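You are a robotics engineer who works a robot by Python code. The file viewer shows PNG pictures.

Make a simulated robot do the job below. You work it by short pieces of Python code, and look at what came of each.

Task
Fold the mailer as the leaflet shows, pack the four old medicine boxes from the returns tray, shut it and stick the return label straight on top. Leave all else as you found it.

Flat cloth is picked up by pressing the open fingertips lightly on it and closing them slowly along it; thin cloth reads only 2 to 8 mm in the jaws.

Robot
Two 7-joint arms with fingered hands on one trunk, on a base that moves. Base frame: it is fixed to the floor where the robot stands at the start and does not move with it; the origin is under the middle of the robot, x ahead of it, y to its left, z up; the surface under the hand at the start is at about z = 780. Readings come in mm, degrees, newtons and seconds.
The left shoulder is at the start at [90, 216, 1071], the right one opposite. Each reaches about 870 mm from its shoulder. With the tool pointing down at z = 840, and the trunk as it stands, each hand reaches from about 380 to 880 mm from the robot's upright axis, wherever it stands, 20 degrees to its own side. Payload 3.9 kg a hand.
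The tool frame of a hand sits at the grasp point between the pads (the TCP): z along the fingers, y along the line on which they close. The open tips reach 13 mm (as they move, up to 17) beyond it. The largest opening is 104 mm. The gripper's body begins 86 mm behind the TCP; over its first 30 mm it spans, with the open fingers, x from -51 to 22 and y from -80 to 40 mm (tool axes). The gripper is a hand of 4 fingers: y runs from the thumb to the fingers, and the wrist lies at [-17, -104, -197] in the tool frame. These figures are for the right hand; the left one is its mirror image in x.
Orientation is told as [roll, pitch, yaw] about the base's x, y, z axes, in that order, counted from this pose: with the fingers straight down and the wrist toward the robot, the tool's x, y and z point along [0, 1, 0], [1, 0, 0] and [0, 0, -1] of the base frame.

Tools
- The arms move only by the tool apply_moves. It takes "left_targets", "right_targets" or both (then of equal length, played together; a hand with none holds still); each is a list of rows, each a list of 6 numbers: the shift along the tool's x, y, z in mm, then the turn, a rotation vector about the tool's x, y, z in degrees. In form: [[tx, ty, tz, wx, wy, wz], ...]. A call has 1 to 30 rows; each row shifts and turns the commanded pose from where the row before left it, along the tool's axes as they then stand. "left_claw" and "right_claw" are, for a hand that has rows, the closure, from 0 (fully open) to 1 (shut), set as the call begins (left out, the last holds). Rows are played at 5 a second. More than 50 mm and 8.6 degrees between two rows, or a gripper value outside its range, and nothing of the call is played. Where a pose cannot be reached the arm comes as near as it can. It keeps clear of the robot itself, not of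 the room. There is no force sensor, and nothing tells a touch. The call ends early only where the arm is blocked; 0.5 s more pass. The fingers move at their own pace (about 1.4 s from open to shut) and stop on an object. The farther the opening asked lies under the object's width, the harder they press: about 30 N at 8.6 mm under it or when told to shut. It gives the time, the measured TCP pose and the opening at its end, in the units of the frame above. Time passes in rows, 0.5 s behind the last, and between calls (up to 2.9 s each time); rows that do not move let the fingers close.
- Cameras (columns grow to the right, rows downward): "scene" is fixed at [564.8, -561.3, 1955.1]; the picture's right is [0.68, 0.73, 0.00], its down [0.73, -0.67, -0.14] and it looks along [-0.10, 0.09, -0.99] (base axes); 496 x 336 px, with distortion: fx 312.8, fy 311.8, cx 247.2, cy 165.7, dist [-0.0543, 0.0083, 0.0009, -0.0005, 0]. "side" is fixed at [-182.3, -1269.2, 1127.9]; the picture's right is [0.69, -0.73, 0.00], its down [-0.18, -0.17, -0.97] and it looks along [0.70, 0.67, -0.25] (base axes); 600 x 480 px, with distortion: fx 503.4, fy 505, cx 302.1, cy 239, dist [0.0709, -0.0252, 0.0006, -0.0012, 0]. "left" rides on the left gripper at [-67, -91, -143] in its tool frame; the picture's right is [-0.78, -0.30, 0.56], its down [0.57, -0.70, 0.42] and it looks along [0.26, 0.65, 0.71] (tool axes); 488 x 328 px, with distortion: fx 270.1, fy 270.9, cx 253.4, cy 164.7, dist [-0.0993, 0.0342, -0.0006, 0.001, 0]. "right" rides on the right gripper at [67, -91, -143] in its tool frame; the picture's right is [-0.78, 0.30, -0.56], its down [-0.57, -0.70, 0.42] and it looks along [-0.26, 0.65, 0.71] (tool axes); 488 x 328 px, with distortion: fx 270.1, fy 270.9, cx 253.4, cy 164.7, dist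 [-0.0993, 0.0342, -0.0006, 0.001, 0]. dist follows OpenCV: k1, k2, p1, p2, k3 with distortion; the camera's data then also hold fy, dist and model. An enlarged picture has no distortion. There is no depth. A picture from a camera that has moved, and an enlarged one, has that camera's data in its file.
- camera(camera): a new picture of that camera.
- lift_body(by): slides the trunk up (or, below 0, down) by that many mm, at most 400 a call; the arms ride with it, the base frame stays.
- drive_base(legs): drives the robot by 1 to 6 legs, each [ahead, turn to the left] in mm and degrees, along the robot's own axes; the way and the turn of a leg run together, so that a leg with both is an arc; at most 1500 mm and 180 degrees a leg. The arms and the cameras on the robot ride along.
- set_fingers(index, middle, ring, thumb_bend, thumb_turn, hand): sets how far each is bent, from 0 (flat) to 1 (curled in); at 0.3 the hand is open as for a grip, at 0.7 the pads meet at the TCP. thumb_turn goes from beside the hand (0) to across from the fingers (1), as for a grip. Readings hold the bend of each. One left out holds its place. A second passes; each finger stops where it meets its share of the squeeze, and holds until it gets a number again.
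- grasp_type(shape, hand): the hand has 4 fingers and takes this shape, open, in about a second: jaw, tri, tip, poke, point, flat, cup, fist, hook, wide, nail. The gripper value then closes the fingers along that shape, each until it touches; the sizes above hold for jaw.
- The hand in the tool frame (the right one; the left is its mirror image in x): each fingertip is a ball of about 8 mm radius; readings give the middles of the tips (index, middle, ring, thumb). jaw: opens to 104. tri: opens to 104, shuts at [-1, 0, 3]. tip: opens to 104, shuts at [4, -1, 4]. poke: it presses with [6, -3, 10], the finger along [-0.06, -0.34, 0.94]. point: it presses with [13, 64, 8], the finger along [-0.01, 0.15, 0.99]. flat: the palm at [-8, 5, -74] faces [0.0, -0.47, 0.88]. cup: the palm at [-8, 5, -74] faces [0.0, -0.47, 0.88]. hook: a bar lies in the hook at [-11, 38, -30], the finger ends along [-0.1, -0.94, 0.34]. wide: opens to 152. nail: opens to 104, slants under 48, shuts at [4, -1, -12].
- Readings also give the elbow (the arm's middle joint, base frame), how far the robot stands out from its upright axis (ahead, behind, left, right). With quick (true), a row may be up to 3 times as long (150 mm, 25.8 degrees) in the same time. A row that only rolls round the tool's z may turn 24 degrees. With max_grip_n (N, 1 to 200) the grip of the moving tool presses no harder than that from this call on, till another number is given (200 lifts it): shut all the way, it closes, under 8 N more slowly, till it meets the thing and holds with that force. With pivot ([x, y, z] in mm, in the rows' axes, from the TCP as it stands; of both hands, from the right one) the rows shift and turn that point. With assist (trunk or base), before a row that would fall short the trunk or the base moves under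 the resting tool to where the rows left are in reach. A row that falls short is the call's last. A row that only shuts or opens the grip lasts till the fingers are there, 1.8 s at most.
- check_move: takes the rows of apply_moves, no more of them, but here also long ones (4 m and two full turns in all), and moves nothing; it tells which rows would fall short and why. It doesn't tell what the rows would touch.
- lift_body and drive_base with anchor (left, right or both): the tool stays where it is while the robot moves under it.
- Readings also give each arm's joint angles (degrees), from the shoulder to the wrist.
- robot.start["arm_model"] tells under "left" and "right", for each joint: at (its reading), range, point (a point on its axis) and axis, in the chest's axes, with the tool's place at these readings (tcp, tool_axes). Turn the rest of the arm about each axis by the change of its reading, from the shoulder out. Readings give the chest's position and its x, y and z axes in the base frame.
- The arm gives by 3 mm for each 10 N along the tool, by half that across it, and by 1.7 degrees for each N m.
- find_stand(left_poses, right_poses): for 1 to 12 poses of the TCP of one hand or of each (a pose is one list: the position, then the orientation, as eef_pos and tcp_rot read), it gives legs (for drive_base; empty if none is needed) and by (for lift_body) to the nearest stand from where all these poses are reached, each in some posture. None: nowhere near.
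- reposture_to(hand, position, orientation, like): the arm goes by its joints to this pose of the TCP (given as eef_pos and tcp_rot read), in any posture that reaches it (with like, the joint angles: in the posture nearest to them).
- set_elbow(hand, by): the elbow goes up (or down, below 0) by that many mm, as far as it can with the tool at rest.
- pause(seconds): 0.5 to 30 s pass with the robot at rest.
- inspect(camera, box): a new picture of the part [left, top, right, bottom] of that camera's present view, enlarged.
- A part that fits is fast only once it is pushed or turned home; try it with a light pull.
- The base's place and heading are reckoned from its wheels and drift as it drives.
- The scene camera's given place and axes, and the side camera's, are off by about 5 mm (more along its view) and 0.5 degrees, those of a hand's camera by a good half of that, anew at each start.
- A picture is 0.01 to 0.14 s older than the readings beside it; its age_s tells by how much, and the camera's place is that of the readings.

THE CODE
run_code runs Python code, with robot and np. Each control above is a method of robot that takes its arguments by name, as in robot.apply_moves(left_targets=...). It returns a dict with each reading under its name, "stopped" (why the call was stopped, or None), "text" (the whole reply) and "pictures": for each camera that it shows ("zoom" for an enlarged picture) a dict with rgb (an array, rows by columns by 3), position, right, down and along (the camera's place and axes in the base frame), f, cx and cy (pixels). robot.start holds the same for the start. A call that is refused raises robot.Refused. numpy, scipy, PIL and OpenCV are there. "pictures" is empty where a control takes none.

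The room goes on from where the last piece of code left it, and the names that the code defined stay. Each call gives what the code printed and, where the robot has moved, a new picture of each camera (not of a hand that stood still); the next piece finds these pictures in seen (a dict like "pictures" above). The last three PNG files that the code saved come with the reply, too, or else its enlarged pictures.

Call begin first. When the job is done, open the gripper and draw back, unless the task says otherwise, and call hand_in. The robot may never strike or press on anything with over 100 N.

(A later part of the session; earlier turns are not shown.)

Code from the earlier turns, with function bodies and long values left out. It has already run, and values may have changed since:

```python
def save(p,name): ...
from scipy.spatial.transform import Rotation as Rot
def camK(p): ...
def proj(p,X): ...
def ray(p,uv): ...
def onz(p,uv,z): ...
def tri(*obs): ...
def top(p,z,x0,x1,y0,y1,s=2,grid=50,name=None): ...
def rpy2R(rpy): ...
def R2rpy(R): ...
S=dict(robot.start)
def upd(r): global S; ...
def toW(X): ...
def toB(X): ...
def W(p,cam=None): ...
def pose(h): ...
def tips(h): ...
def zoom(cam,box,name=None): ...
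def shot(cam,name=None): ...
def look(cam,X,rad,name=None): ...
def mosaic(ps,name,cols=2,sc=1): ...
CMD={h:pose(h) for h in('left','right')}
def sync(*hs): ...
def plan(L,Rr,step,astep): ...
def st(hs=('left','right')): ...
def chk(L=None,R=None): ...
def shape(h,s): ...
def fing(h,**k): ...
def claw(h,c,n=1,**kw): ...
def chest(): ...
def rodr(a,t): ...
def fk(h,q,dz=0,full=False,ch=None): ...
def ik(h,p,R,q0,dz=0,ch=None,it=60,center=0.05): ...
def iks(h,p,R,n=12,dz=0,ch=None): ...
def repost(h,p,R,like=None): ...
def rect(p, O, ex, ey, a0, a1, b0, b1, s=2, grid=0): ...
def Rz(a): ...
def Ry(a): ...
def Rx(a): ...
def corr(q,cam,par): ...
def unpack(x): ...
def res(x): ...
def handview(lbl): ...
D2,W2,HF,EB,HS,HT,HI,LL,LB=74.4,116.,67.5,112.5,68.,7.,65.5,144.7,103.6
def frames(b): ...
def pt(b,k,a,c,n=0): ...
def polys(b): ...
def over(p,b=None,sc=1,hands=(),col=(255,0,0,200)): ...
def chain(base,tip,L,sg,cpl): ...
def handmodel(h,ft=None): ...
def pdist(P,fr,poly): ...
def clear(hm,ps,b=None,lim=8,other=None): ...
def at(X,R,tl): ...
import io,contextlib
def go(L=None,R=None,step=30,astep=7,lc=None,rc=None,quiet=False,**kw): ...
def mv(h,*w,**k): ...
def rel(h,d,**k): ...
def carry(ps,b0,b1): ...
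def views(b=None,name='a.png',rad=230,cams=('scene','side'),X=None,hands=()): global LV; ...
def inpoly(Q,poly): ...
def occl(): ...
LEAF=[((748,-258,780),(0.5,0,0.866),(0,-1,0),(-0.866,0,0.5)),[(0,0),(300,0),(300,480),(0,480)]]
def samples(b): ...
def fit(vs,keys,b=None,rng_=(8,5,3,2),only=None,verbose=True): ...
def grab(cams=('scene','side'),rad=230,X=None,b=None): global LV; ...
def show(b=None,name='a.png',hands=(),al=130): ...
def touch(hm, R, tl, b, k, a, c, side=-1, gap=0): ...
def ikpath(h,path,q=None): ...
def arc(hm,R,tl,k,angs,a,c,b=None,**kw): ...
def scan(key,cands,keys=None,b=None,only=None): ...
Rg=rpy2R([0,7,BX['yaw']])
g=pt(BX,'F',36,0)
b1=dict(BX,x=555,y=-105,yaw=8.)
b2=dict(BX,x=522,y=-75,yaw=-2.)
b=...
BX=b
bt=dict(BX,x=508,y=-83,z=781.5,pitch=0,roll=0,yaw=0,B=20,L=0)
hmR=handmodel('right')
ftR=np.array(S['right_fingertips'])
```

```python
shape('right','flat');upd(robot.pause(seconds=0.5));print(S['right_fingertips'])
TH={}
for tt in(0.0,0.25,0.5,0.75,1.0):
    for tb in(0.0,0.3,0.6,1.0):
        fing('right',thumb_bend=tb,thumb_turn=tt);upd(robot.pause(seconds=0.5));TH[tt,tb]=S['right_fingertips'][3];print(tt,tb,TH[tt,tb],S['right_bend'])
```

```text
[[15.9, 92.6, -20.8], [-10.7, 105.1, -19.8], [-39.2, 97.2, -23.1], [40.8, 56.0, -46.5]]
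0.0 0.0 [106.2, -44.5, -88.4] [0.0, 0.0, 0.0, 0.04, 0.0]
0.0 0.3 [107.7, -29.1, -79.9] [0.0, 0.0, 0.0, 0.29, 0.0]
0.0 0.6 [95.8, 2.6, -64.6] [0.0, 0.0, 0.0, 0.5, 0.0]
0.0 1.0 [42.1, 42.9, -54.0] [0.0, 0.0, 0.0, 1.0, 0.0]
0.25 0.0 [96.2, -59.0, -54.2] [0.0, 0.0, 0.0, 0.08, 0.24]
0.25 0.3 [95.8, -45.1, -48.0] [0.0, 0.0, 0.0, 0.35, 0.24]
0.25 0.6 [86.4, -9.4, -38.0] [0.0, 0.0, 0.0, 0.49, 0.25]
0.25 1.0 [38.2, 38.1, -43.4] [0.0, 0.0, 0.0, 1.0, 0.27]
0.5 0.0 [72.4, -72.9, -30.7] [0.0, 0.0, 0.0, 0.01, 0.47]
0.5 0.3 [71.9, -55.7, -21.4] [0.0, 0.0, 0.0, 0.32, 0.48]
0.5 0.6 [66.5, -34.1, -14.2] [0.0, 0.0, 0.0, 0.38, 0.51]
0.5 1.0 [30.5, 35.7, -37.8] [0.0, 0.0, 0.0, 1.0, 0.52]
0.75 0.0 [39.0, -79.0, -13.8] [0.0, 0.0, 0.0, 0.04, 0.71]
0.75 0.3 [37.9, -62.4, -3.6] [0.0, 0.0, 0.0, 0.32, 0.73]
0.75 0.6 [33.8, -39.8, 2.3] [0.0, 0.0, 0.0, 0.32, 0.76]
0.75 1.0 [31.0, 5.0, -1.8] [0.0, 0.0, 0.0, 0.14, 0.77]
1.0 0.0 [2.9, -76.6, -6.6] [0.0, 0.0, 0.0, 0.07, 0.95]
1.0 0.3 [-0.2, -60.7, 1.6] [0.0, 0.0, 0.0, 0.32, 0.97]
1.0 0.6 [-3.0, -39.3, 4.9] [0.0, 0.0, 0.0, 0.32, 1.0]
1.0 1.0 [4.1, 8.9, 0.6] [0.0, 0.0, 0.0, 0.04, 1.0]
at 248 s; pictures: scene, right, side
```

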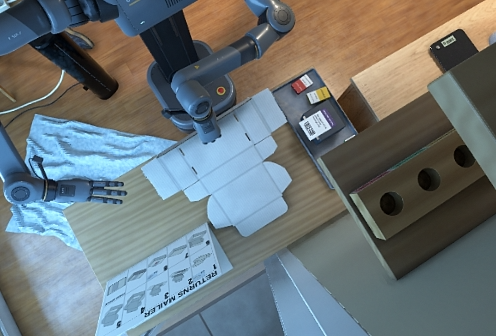

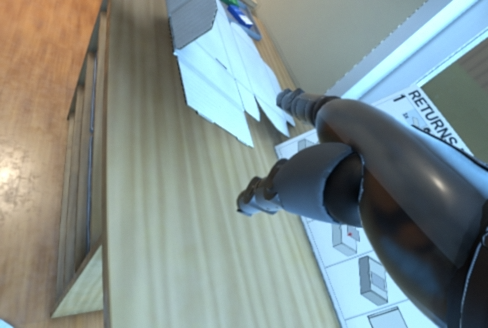

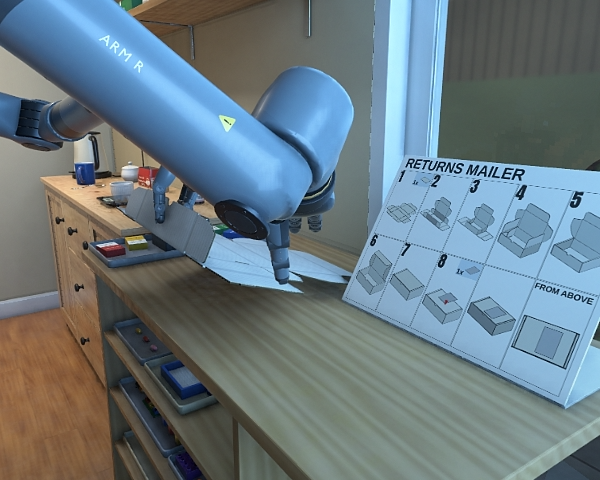

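```python
def finger1(h):
    shape(h,'point');fing(h,index=0.0);fing(h,thumb_bend=1.0,thumb_turn=0.5);upd(robot.pause(seconds=0.5));print(S[h+'_fingertips'])
finger1('right')
upd(robot.lift_body(by=-140,anchor='both'));st();print(S['chest position']);sync()
hmR=handmodel('right');ftR=np.array(S['right_fingertips'])
BX=fit(grab(X=[600,-90,850],rad=260),['x','y','z','pitch','roll','yaw','F','B','L'])
ftW=[[-15.5,82,-14.4],[10.3,84.5,-13.4],[37,84.1,-15.8],[0.2,-84.4,-13.9]];hmW=handmodel('left',ftW)
Rr=rpy2R([0,-3,72]);tp=np.array([bt['x']+D2+105,bt['y']-120,793.]);pin=at(tp,Rr,ftR[0]);pout=(pin[0]+[-25,-80,0],Rr);pup=(pin[0]+[-60,-160,60],Rr)
for p in(pup,pout,pin): print(p[0].round(),clear(hmR,p,BX,lim=20))
for B in(10,15,20,25): print('   ',B,clear(hmR,pin,dict(bt,B=B)))
print([clear(hmR,pin,dict(bt,z=z)) for z in(810,840,870)])
Rh=rpy2R([0,3,0]);hold=at(pt(bt,'base',-2,-60,9),Rh,ftW[1])
for B in(20,60,100,115,125): print(B,clear(hmW,hold,dict(bt,B=B,L=13,DR=15),lim=15))
print(chk(R=[pup,pout,pin]));print(chk(L=[([445,-85,820],rpy2R([0,7,-6])),hold]))
```

```text
[[17.6, 95.8, -24.1], [-10.6, -7.1, -56.2], [-30.0, -9.9, -60.6], [31.0, 35.0, -38.8]]
left p [478.9 -85.7 943.4] rpy [ 0. 24. -6.] err [-1.1 -0.7 -1.6] [ 0.1 -0.3 -0.1] w 0.1 bend [0.71, 0.71, 0.72, 0.69, 1.0] q [  79   23  -49  102   71 -112   78]
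right p [ 468.3 -479.3  940.5] rpy [ -0. -10.  55.] err [-1.7  0.7  0.5] [ 0.1 -0.3 -0. ] w 48.7 bend [0.0, 1.0, 1.0, 1.0, 0.51] q [-39 102  28  77 -28  73  96]
[-162.9, -320.3, 1036.9]
{'x': 535.8, 'y': -81.4, 'z': 888.6, 'pitch': 19.6, 'roll': 2.7, 'yaw': 1.4, 'F': 98.0, 'B': 1.4, 'L': 1.8} n 470 med 0.2
[ 614. -459.  824.] {}
[ 649. -379.  764.] {'table': ('idxT', 5.0)}
[ 674. -299.  764.] {'DR': ('idx2', 5.2), 'BR': ('idx1', 6.9), 'table': ('idxT', 5.0)}
    10 {'DR': ('idx3', -8.5), 'table': ('idxT', 5.0)}
    15 {'DR': ('idx2', -9.5), 'table': ('idxT', 5.0)}
    20 {'DR': ('idx2', -9.5), 'table': ('idxT', 5.0)}
    25 {'DR': ('idx1', -9.5), 'table': ('idxT', 5.0)}
[{'DR': ('idx1', 6.2), 'table': ('idxT', 5.0)}, {'table': ('idxT', 5.0)}, {'table': ('idxT', 5.0)}]
20 {'base': ('midT', -0.5), 'F': ('palm', 2.1), 'table': ('midT', 2.5)}
60 {'base': ('midT', -0.5), 'F': ('palm', 2.1), 'table': ('midT', 2.5)}
100 {'base': ('midT', -0.5), 'F': ('palm', 2.1), 'table': ('midT', 2.5)}
115 {'base': ('midT', -0.5), 'F': ('palm', 2.1), 'table': ('midT', 2.5)}
125 {'base': ('midT', -0.5), 'F': ('palm', 2.1), 'T': ('wrist2', -1.1), 'table': ('midT', 2.5)}
every row is in reach
right fingertips at the last pose, as now bent (base frame): [[471.0, -658.0, 793.0], [444.0, -762.0, 819.0], [459.0, -775.0, 824.0], [428.0, -705.0, 804.0]]
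every row is in reach
left fingertips at the last pose, as now bent (base frame): [[225.0, -564.0, 777.0], [226.0, -546.0, 777.0], [228.0, -527.0, 783.0], [211.0, -554.0, 779.0]]
at 255 s; pictures: scene, right, side, 313_zoom.png, 315_zoom.png
```

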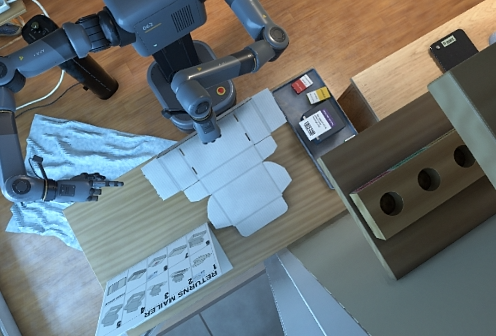

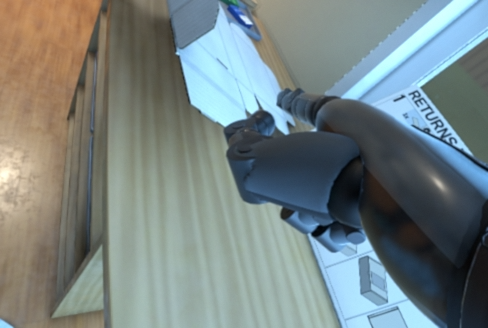

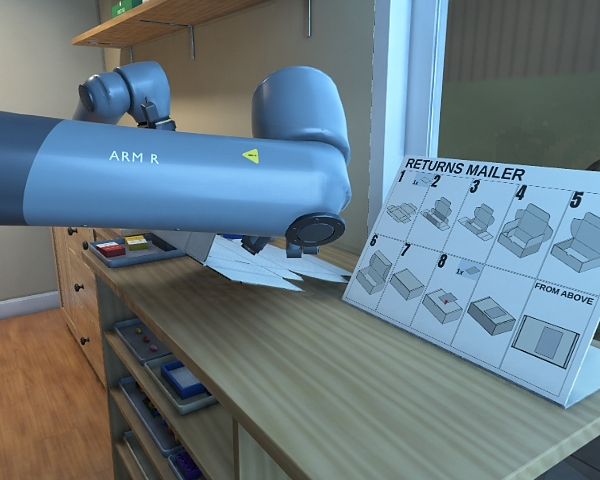

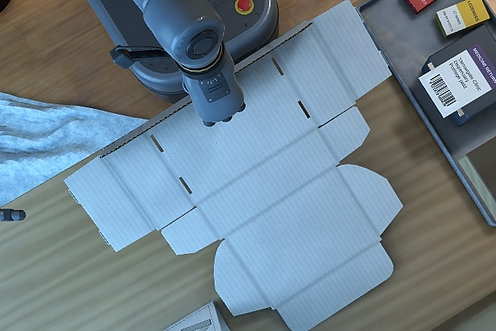

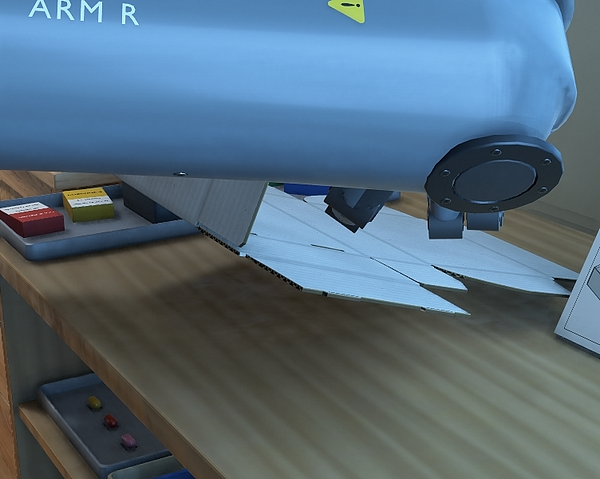

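```python
LEAFF=[np.array(z,float) for z in LEAF[0]]
def pclear(h,path,b=None,lim=10,hm=None,start=None):
    hm=hm or handmodel(h);o='left' if h=='right' else 'right';ot=(handmodel(o),pose(o));last=start or CMD[h];worst={}
    for si,(p,R) in enumerate(path):
        rv=Rot.from_matrix(last[1].T@R).as_rotvec();n=max(2,int(max(np.linalg.norm(p-last[0])/10,np.degrees(np.linalg.norm(rv))/4)))
        for t in np.linspace(0,1,n+1)[1:]:
            ps_=(last[0]+(np.array(p)-last[0])*t,last[1]@Rot.from_rotvec(rv*t).as_matrix());c=clear(hm,ps_,b,lim,ot)
            P=ps_[0]+hm[0]@ps_[1].T;d=pdist(P,LEAFF,LEAF[1])-hm[1]
            if d.min()<lim+10:c['leaf']=(hm[2][d.argmin()],round(float(d.min()),1))
            for nm,lo,hi in(('disp',(578,225,780),(705,365,853)),('tray',(448,195,780),(895,410,800))):
                d=np.linalg.norm(np.maximum(np.maximum(np.array(lo)-P,P-np.array(hi)),0),axis=1)-hm[1]
                if d.min()<lim+5:c[nm]=(hm[2][d.argmin()],round(float(d.min()),1))
            for k,v in c.items():
                if k not in worst or v[-1]<worst[k][1][-1]: worst[k]=(si,v)
        last=(np.array(p,float),R)
    return worst
print(pclear('right',[pup,pout,pin]))
mv('right',pup);sync('right');mv('right',pout,pin,step=15);print(tips('right')[0])
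mv('left',([452,-85,880],rpy2R([0,14,-7])),([436,-85,822],rpy2R([0,3,-7])),step=10,astep=2)
b=fit(grab(X=[600,-90,810],rad=260),['x','y','z','pitch','roll','yaw','F','B','L','DR'],dict(bt,z=792,pitch=-5,B=0,roll=-3),rng_=(16,10,5,3,2));show(b)
```

```text
{'table': (1, ('idxT', 5.0)), 'BR': (2, ('idx1', 6.9)), 'DR': (2, ('idx2', 5.2))}
right p [ 616.7 -458.9  823.7] rpy [ 0. -3. 72.] err [ 2.2 -0.4 -0.7] [-0.   0.   0.4] w 49.2 bend [0.0, 1.0, 1.0, 1.0, 0.51] q [ 58  61 -44  24 -65  94  79]
right p [ 673.3 -297.5  764.7] rpy [ 0. -3. 72.] err [-1.1  1.   0.3] [-0.2  0.1  0.1] w 49.5 bend [0.0, 1.0, 1.0, 1.0, 0.51] q [ 57  50 -46  36 -67  77  93]
[ 686.99733716 -201.87588864  795.18808611]
left p [436.2 -84.  821.4] rpy [ 0.  3. -7.] err [ 0.2  1.  -0.6] [ 0.   0.2 -0.1] w 0.3 bend [0.7, 0.71, 0.72, 0.69, 1.0] q [ 74  34 -77 126  44 -94  98]
{'x': 507.7, 'y': -75.9, 'z': 792.9, 'pitch': -2.6, 'roll': -1.8, 'yaw': 6.0, 'F': 96.2, 'B': 1.7, 'L': -0.1, 'DR': 1.3} n 375 med 0.18
at 264 s; pictures: scene, right, left, side, a.png
```

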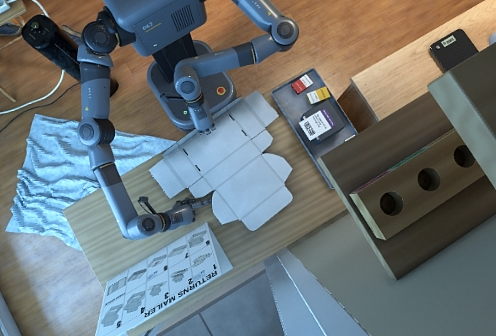

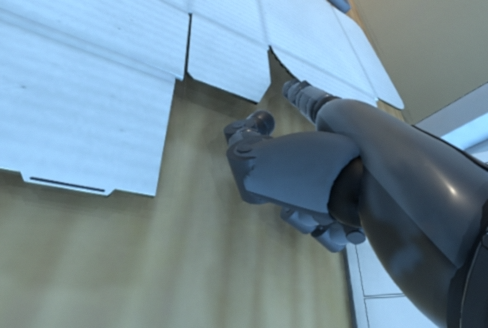

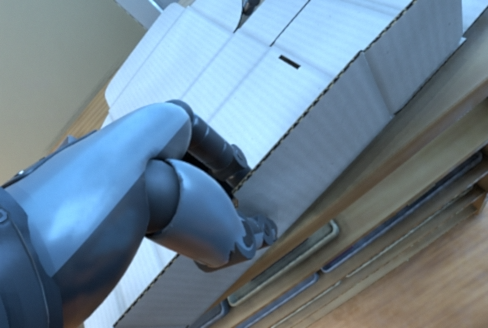

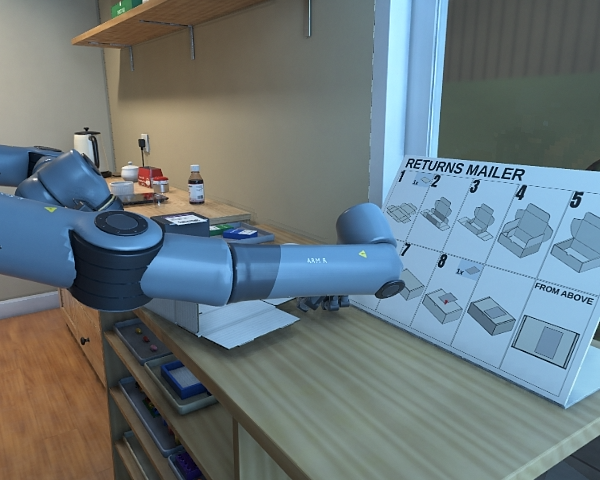

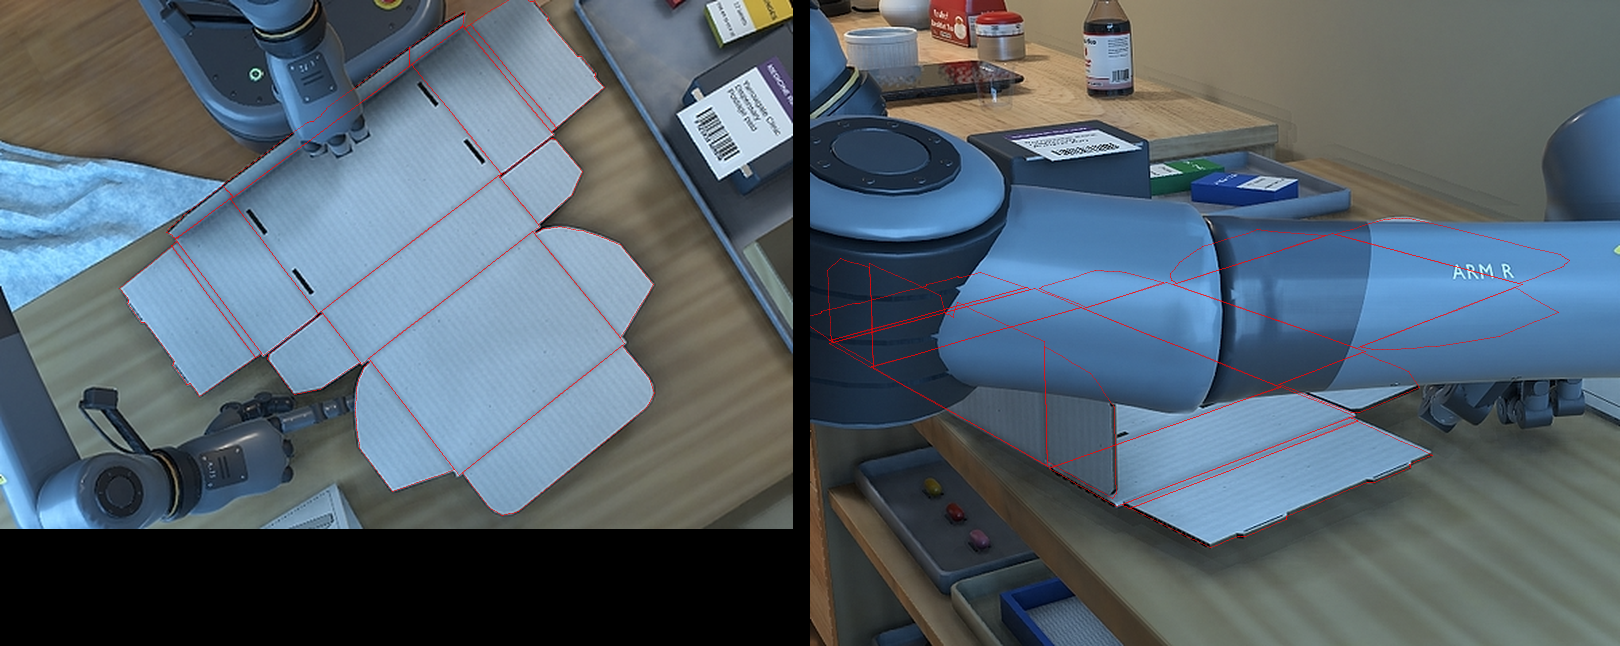

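```python
BX=b
go(L=[([445,-85,915],rpy2R([0,0,-9]))],R=[(pin[0]+[-12,-40,0],Rr)],step=10,astep=2)
b=fit(grab(X=[600,-90,850],rad=260,cams=('scene','side','right')),['x','y','z','pitch','roll','yaw','F'],dict(bt,x=518,z=870,pitch=6,B=0,roll=0),rng_=(20,14,10,5,3,2));show(b)
```

```text
left p [446.  -85.2 913.2] rpy [ 0.  0. -9.] err [ 1.  -0.2 -1.8] [0.  0.2 0.2] w 0.0 bend [0.7, 0.71, 0.72, 0.69, 1.0] q [ 81  35 -66 128  53 -99  93]
right p [ 660.4 -337.9  763.7] rpy [ 0. -3. 72.] err [-2.   0.6 -0.7] [0.  0.1 0.2] w 48.3 bend [0.0, 1.0, 1.0, 1.0, 0.51] q [ 55  53 -46  34 -66  80  89]
{'x': 515.5, 'y': -80.4, 'z': 876.4, 'pitch': 13.6, 'roll': -4.9, 'yaw': 2.0, 'F': 86.6} n 280 med 0.5
at 267 s; pictures: scene, right, left, side, a.png
```

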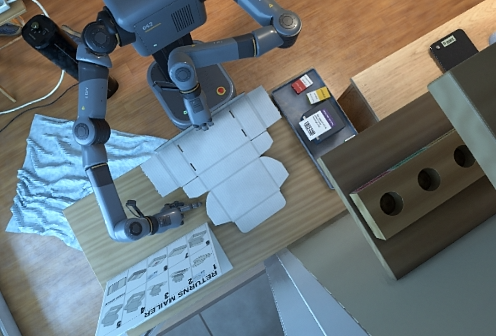

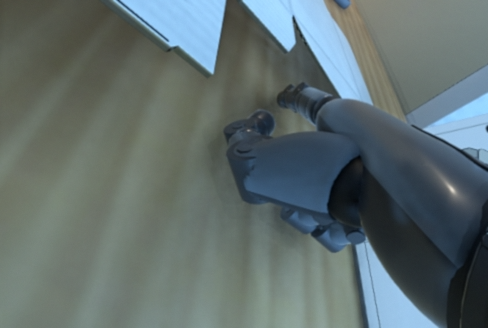

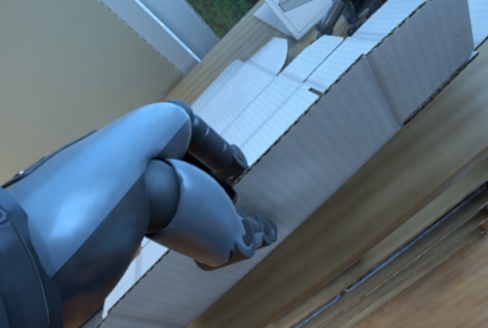

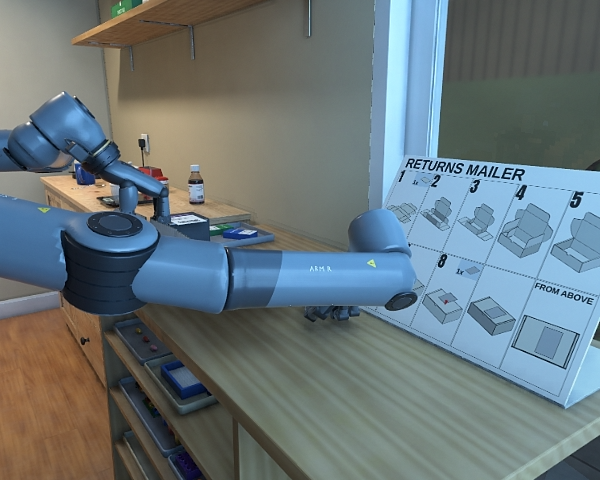

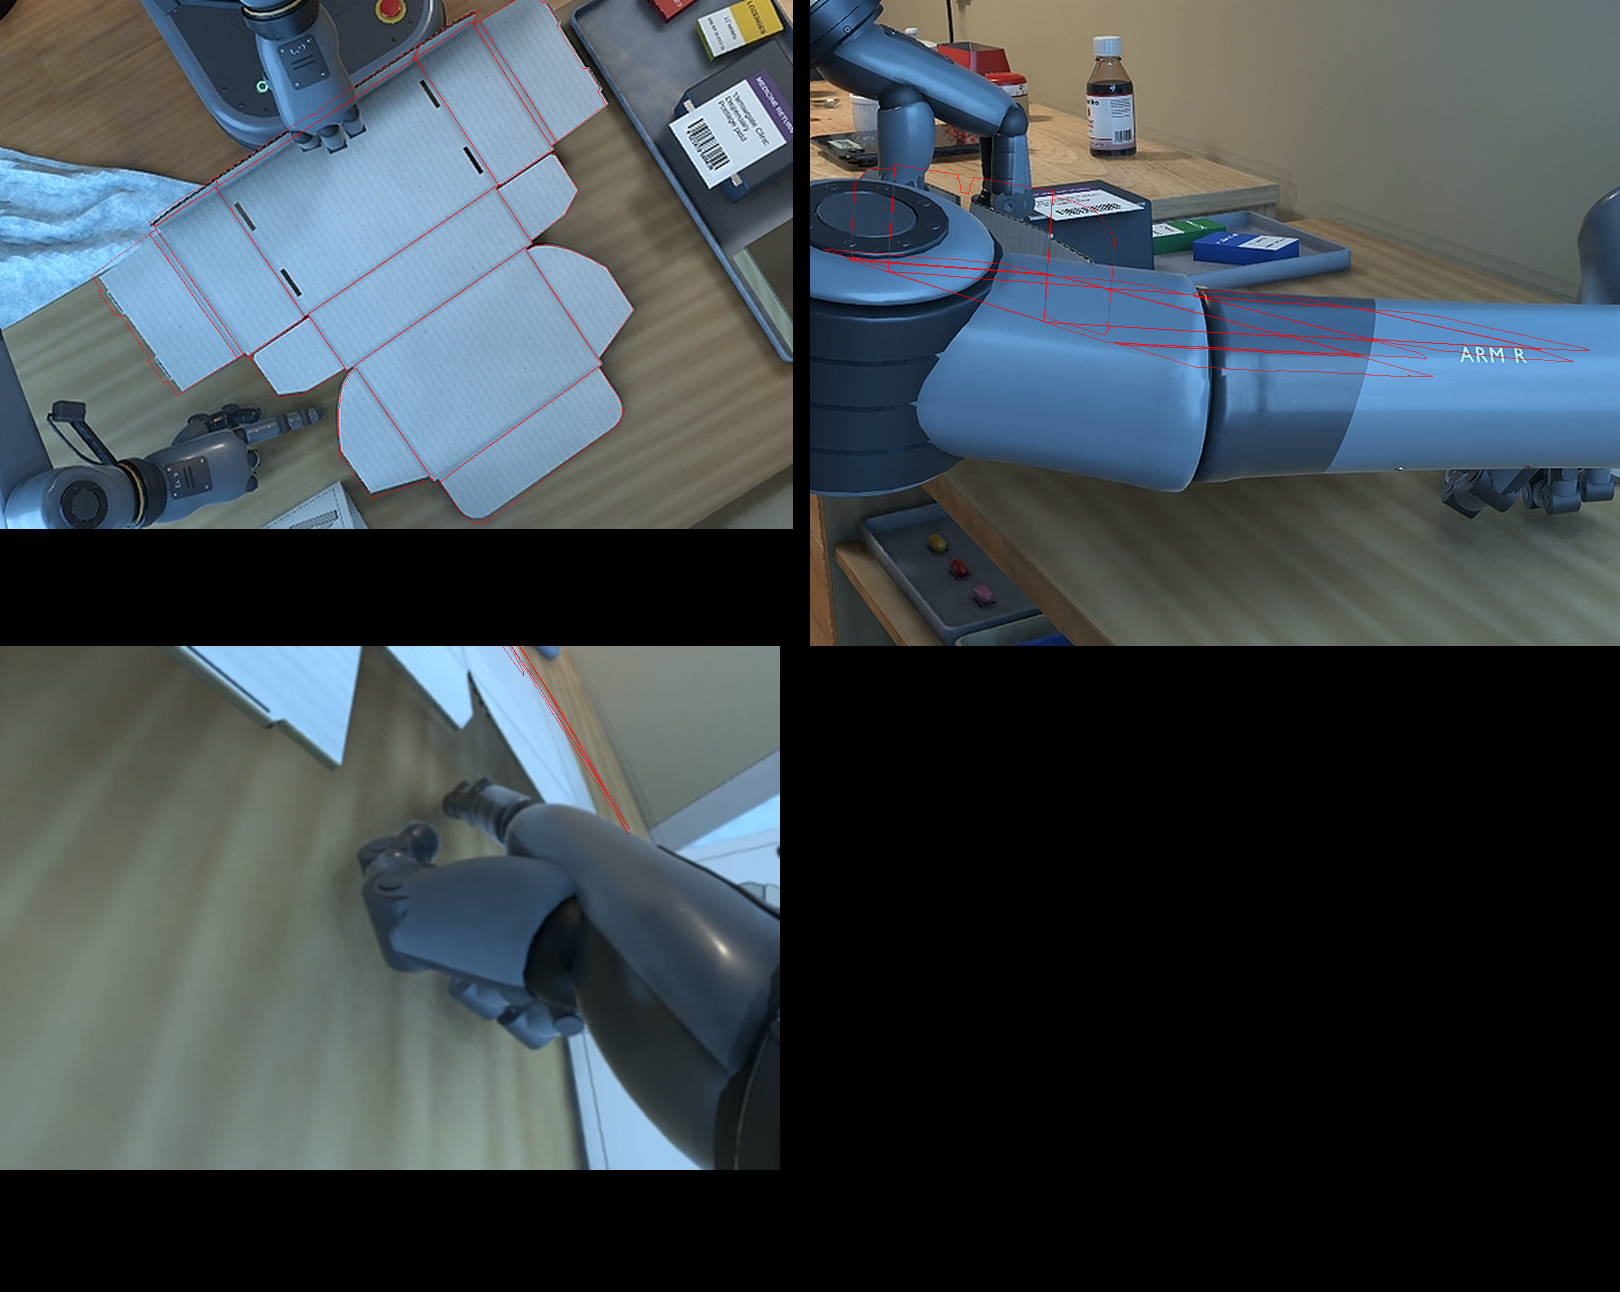

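```python
def multi(keys,inits,rng_=(12,8,5,3,1.5),only=None):
    best=None
    for b0 in inits:
        with contextlib.redirect_stdout(io.StringIO()) as o: b2=fit(list(LV.values()),keys,b0,rng_=rng_,only=only)
        t=o.getvalue();n=int(t.split(' n ')[1].split()[0])
        if best is None or n>best[0]: best=(n,b2,t)
    print(best[2],end='');return best[1]
b=multi(['x','y','z','pitch','roll','yaw','F'],[dict(b,z=z,pitch=(z-781)/6,roll=r,F=97) for z in(840,852,864) for r in(0,4)]);show(b)
print(S['left_fingertips']);o,d,e,n=frames(b)['F'];print([np.round([(t-o)@d,(t-o)@e,(t-o)@n]) for t in tips('left')])
```

```text
{'x': 512.9, 'y': -81.3, 'z': 859.7, 'pitch': 13.1, 'roll': -0.4, 'yaw': 2.2, 'F': 95.5} n 354 med 0.25
[[-6.7, 7.2, 3.1], [10.1, 3.2, 2.7], [30.3, 0.9, -0.2], [0.4, -9.4, 2.0]]
[array([ 35., -10.,  -0.]), array([35.,  8., -1.]), array([39., 28., -0.]), array([ 32.,   1., -15.])]
at 267 s; pictures: a.png
```

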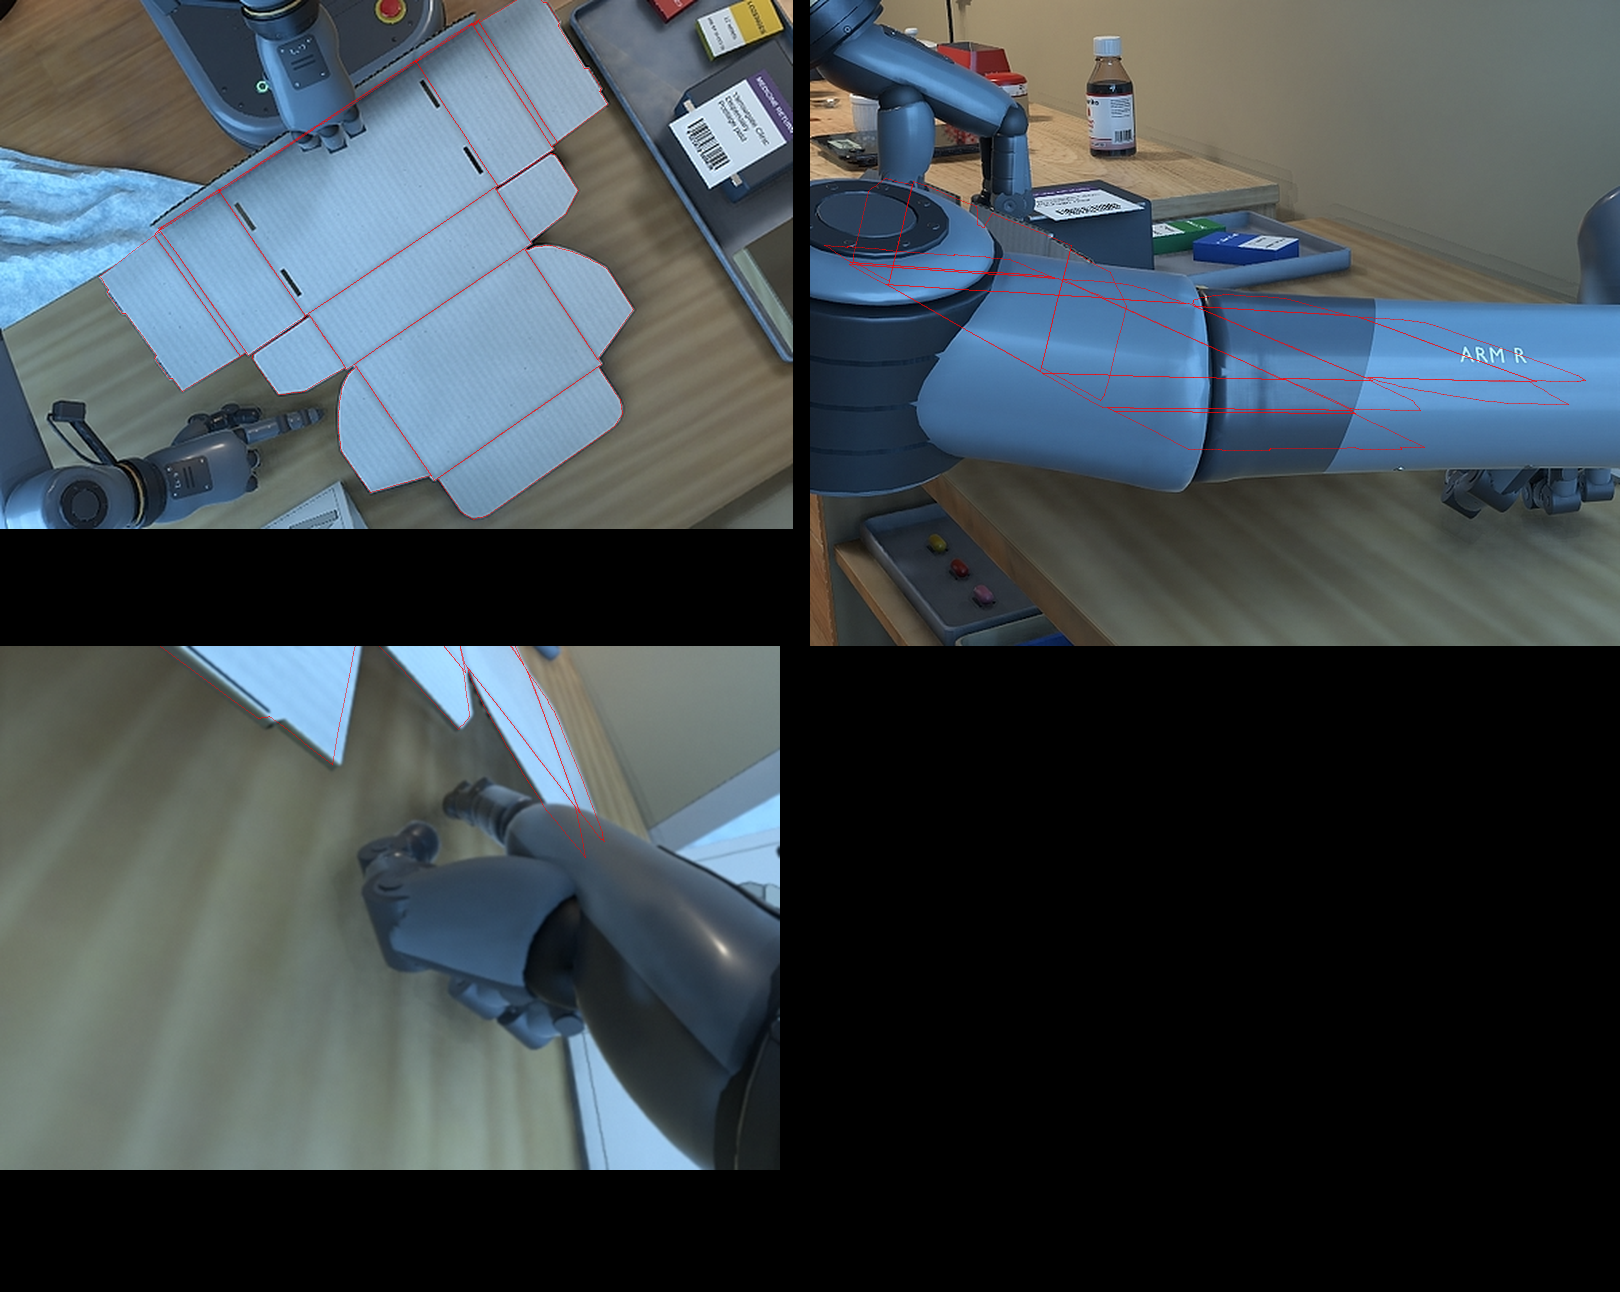

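```python
BX=b
print(chk(L=[([480,-85,1010],rpy2R([0,10,-11]))]))
mv('left',([480,-85,1010],rpy2R([0,10,-11])),step=10,astep=2)
grab(X=[600,-90,880],rad=260,cams=('scene','side','right'))
BX=multi(['x','y','z','pitch','roll','yaw','F'],[dict(b,x=x,z=z,pitch=27,roll=0,F=97) for z in(930,942) for x in(525,535)]);show()
for pit,yaw,x,bb,z in[(-25,78,675,-85,826),(-20,78,675,-90,820),(-20,78,665,-85,820)]:
    R=rpy2R([0,pit,yaw]);p=at([x,BX['y']+bb,z],R,ftR[0]);print(pit,yaw,x,bb,z,clear(hmR,p,BX,lim=15),clear(hmR,p,dict(bt,z=799,pitch=-13),lim=10),clear(hmR,p,dict(bt,B=30),lim=10),chk(R=[p])[:60])
```

```text
every row is in reach
left fingertips at the last pose, as now bent (base frame): [[295.0, -510.0, 1004.0], [299.0, -492.0, 1006.0], [305.0, -474.0, 1010.0], [284.0, -497.0, 1009.0]]
left p [ 481.6  -86.1 1009.6] rpy [  0.  10. -11.] err [ 1.6 -1.1 -0.4] [ 0.   0.1 -0. ] w 0.0 bend [0.7, 0.71, 0.72, 0.69, 1.0] q [  93   35  -56  110   77 -100   79]
{'x': 536.9, 'y': -83.5, 'z': 944.2, 'pitch': 28.0, 'roll': 0.4, 'yaw': 0.6, 'F': 85.4} n 423 med 0.39
-25 78 675 -85 826 {'DR': ('rng1', 10.5), 'table': ('mid2', 8.3)} {'table': ('mid2', 8.3)} {'L': ('idx2', -8.7), 'DR': ('idx2', -6.1), 'BR': ('thT', 2.1), 'table': ('mid2', 8.3)} every row is in reach
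right fingertips at the last pose, as 
-20 78 675 -90 820 {'DR': ('rng1', 12.8), 'table': ('th2', 10.4)} {} {'L': ('idx2', -8.9), 'DR': ('idx2', -9.5), 'BR': ('thT', 2.2)} every row is in reach
right fingertips at the last pose, as 
-20 78 665 -85 820 {'DR': ('rng1', 13.8), 'BR': ('palm', 14.9), 'table': ('th2', 10.4)} {'DR': ('idx1', 7.5)} {'L': ('idx2', -8.1), 'DR': ('idx2', -5.0), 'BR': ('thT', -7.5)} every row is in reach
right fingertips at the last pose, as
at 269 s; pictures: scene, left, side, a.png
```

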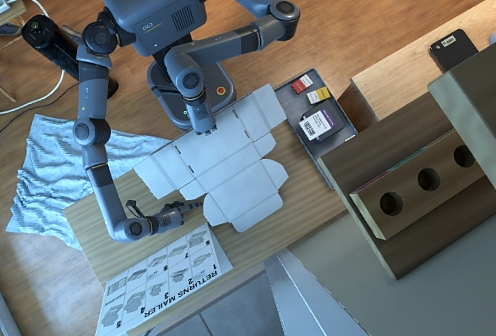

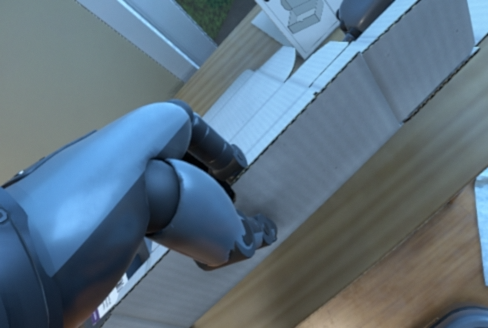

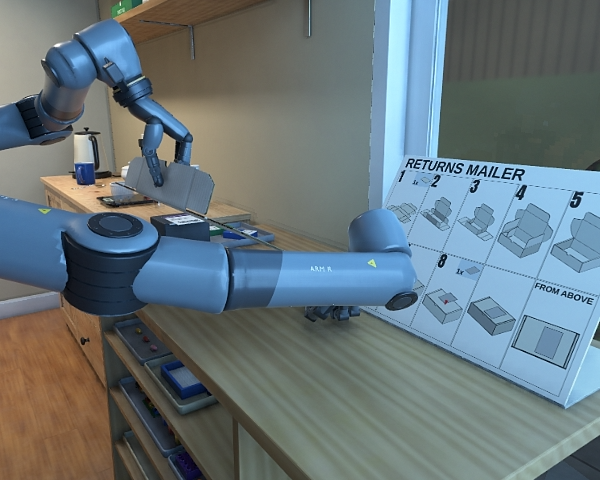

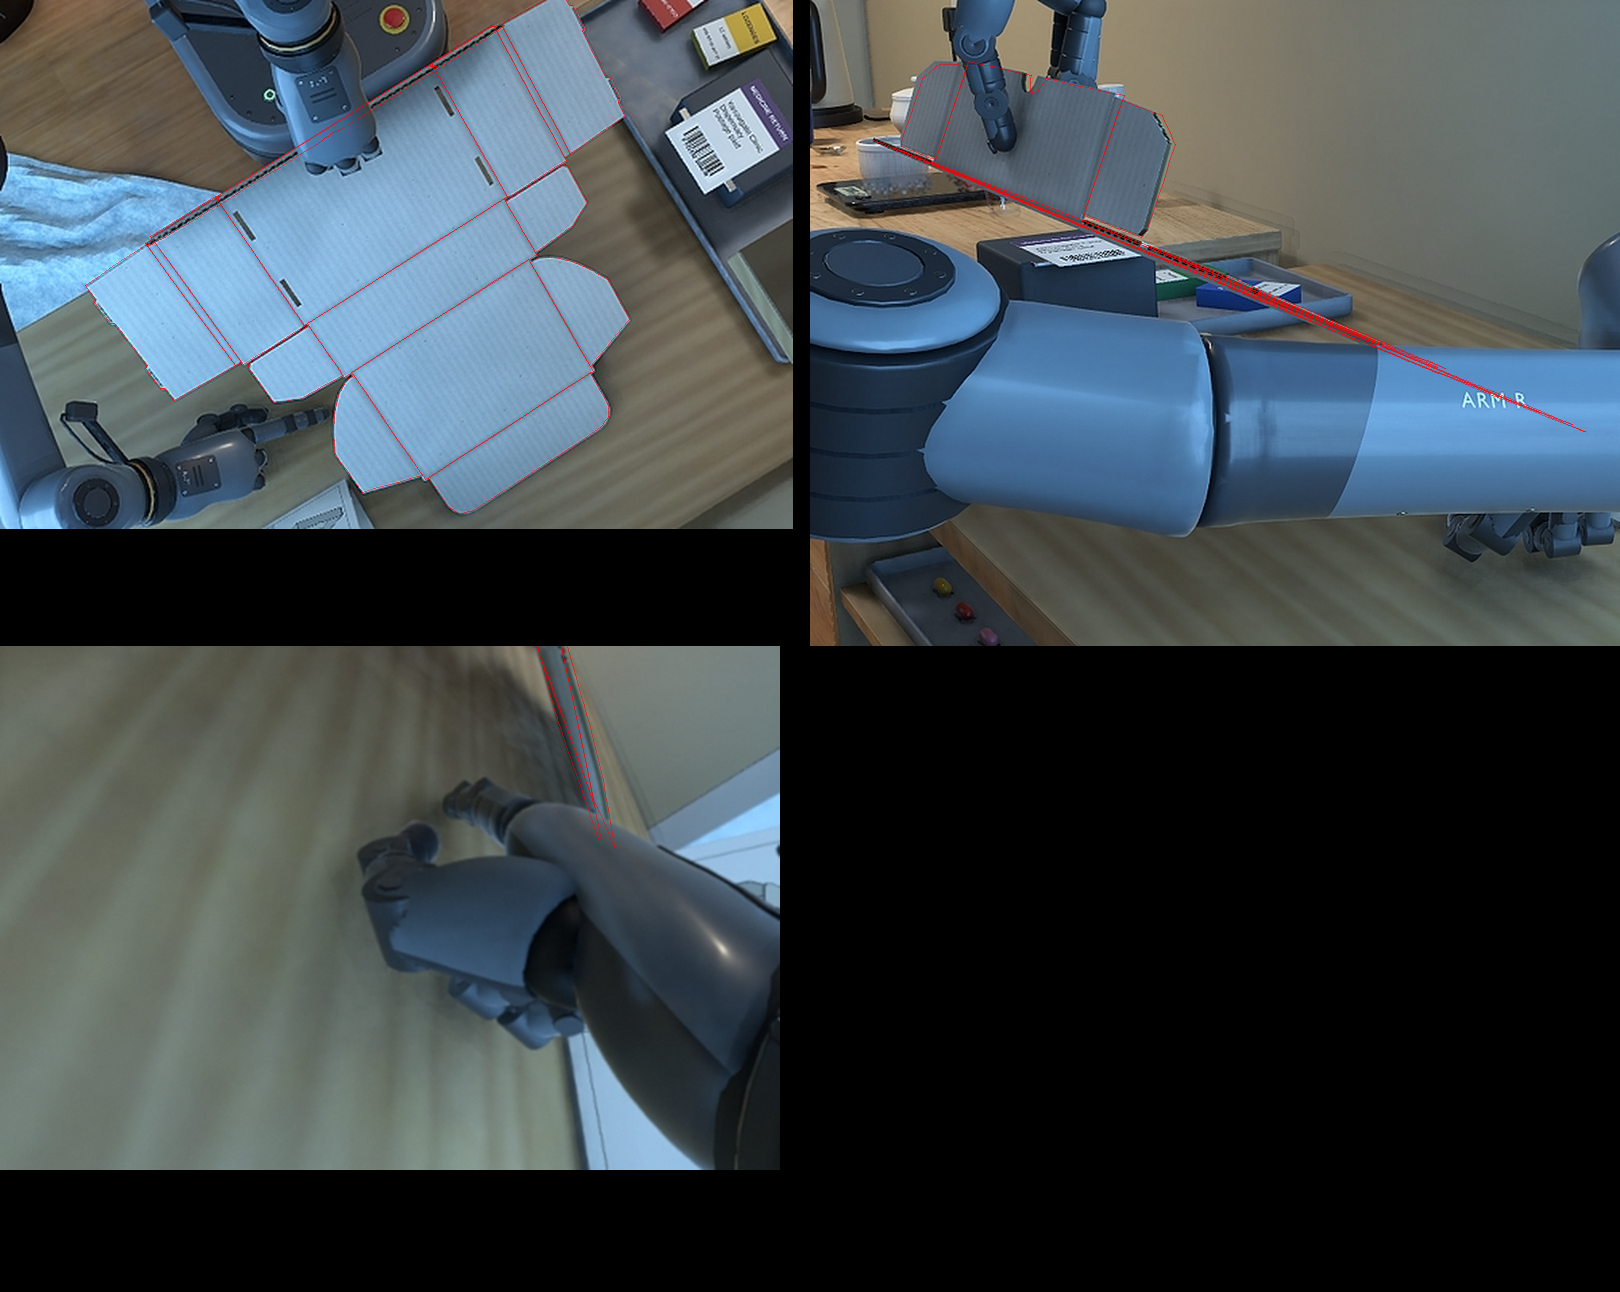

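```python
Rr=rpy2R([0,-25,78]);pin=at([688,BX['y']-80,823],Rr,ftR[0]);pout=(pin[0]+[-18,-80,4],Rr)
print(pclear('right',[pout,pin]));sync('right')
mv('right',pout,pin,step=15);print(tips('right')[0])
mv('left',([462,-85,920],rpy2R([0,8,-9])),([448,-85,860],rpy2R([0,0,-9])),([443,-85,822],rpy2R([0,-6,-9])),step=10,astep=2)
grab(X=[600,-90,810],rad=260,cams=('scene','side','right'))
BX=multi(['x','y','z','pitch','roll','yaw','F','DR'],[dict(bt,x=x,z=800,pitch=-12,roll=r,B=0,F=97,yaw=1) for r in(0,-3) for x in(515,525)]);show()
```

```text
{'table': (1, ('mid2', 5.3)), 'DR': (1, ('rng1', -0.4))}
right p [ 687.2 -243.1  762.7] rpy [ -0. -25.  78.] err [-1.6 -0.5  1.7] [-0.2 -0.  -0.2] w 48.3 bend [0.0, 1.0, 1.0, 1.0, 0.51] q [  74   47 -123   33   25   75   62]
[ 686.70043259 -165.02503854  824.75479914]
left p [445.1 -84.8 822.7] rpy [ 0. -6. -9.] err [2.1 0.2 0.7] [0.3 0.2 0.1] w 0.0 bend [0.71, 0.71, 0.72, 0.69, 1.0] q [ 79  36 -84 129  35 -91 103]
{'x': 520.5, 'y': -83.1, 'z': 806.9, 'pitch': -13.4, 'roll': -2.6, 'yaw': 0.4, 'F': 94.1, 'DR': 1.7} n 471 med 0.42
at 278 s; pictures: scene, right, left, side, a.png
```

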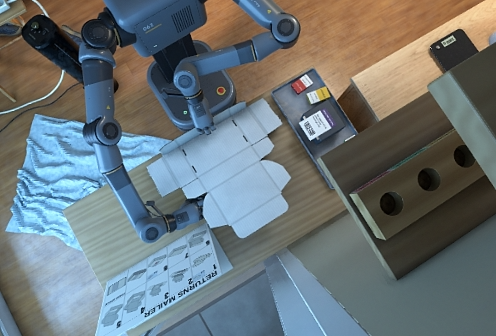

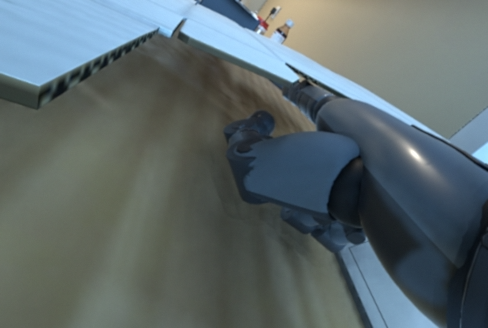

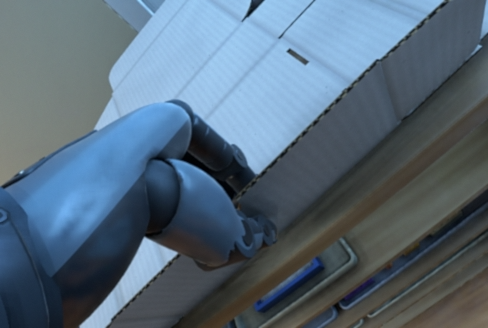

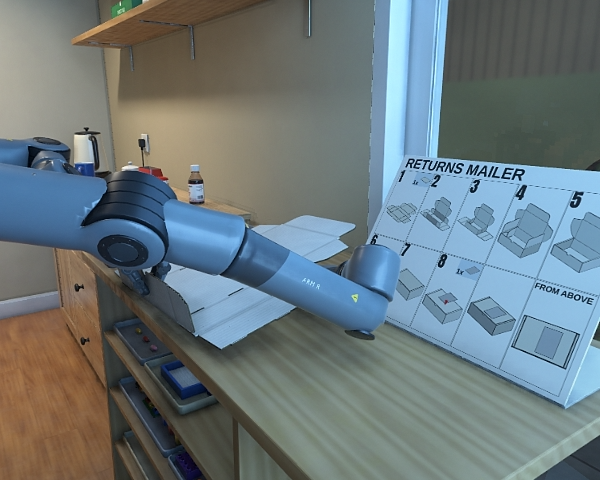

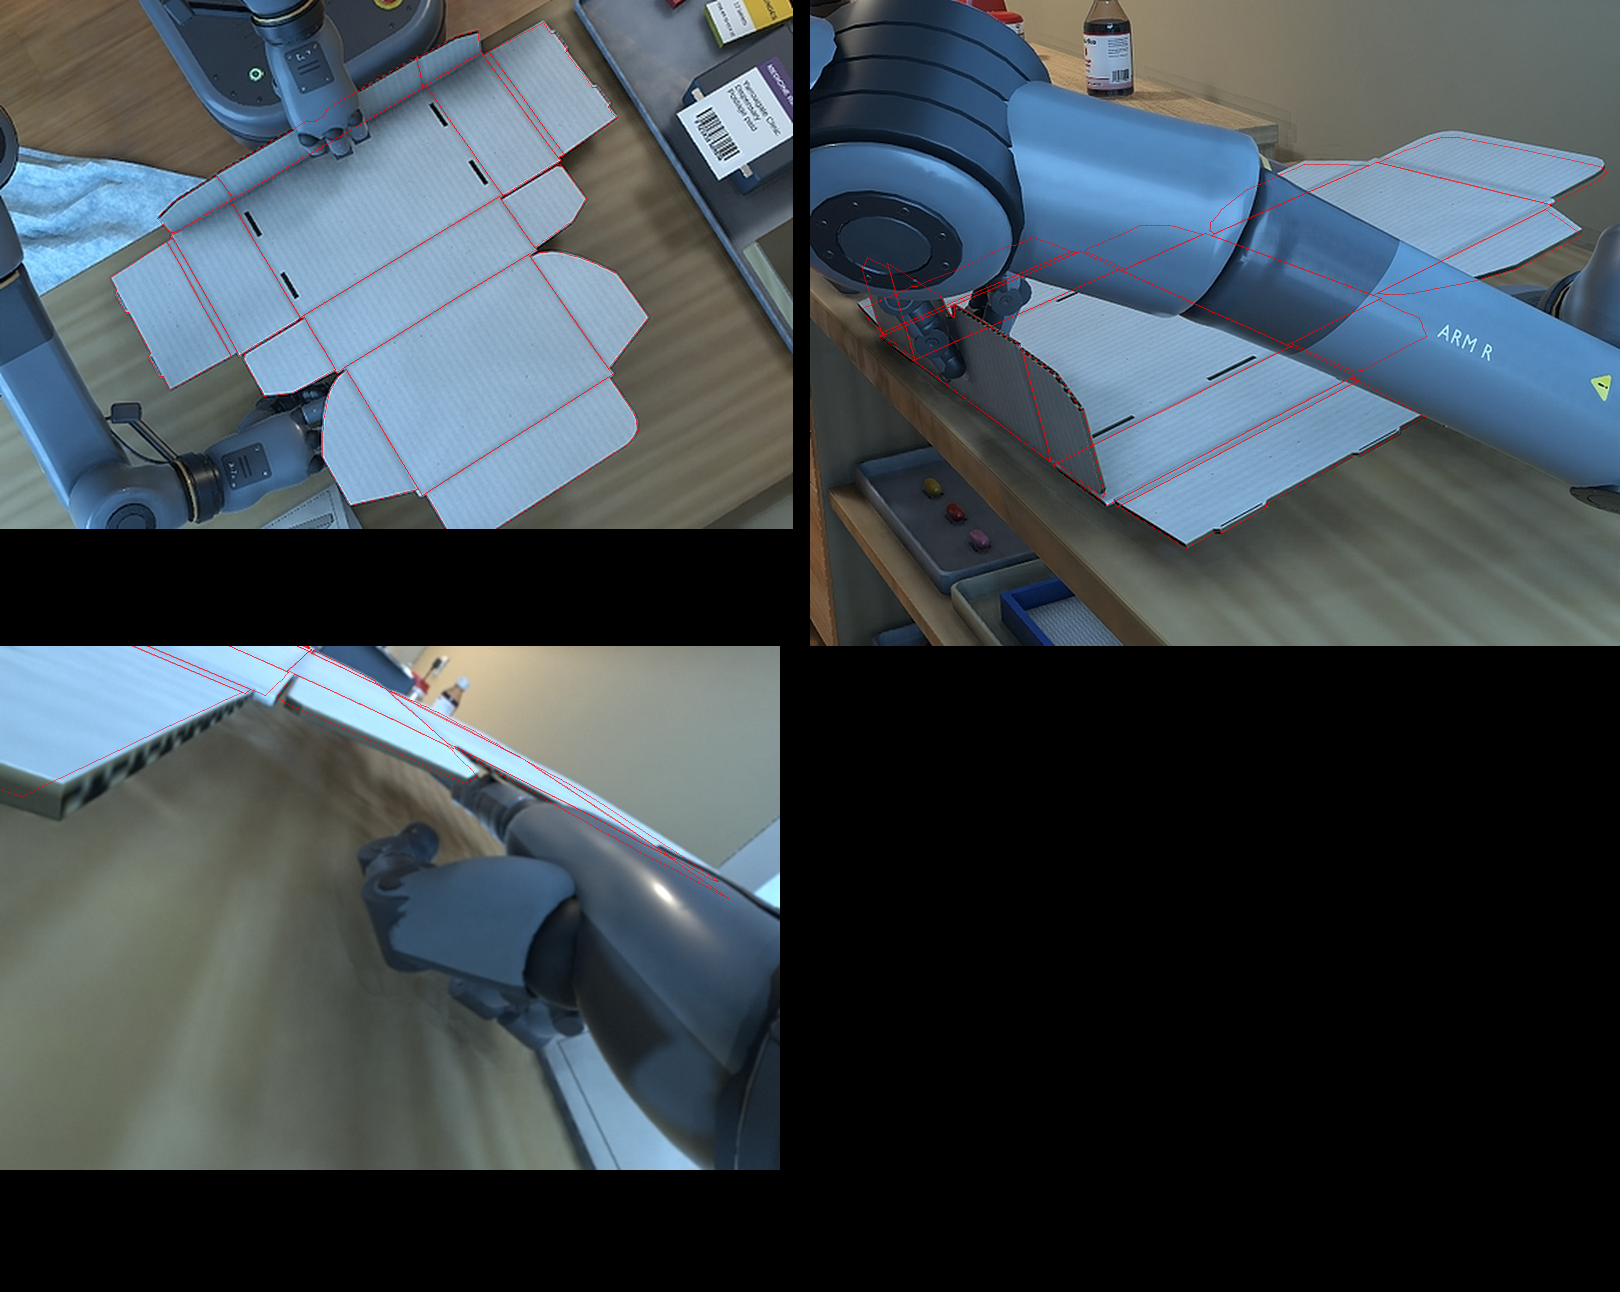

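```python
rel('left',[0,0,-7],step=4,quiet=True);claw('left',0.6,3);rel('left',[-8,0,55],step=15,quiet=True)
shape('left','wide');claw('left',0,3,max_grip_n=200);print(S['left_fingertips'])
grab(X=[600,-90,810],rad=260,cams=('scene','side','right'))
BX=multi(['x','y','z','pitch','roll','yaw','F'],[dict(BX,z=800,pitch=-15,roll=r,F=97) for r in(0,-3)]);show()
```

```text
[[-14.5, 83.4, -14.2], [11.2, 83.5, -12.5], [36.5, 83.9, -15.9], [0.3, -83.7, -14.7]]
{'x': 515.7, 'y': -76.6, 'z': 807.4, 'pitch': -8.1, 'roll': -4.8, 'yaw': -0.3, 'F': 94.7} n 500 med 0.39
at 285 s; pictures: scene, right, left, side, a.png
```

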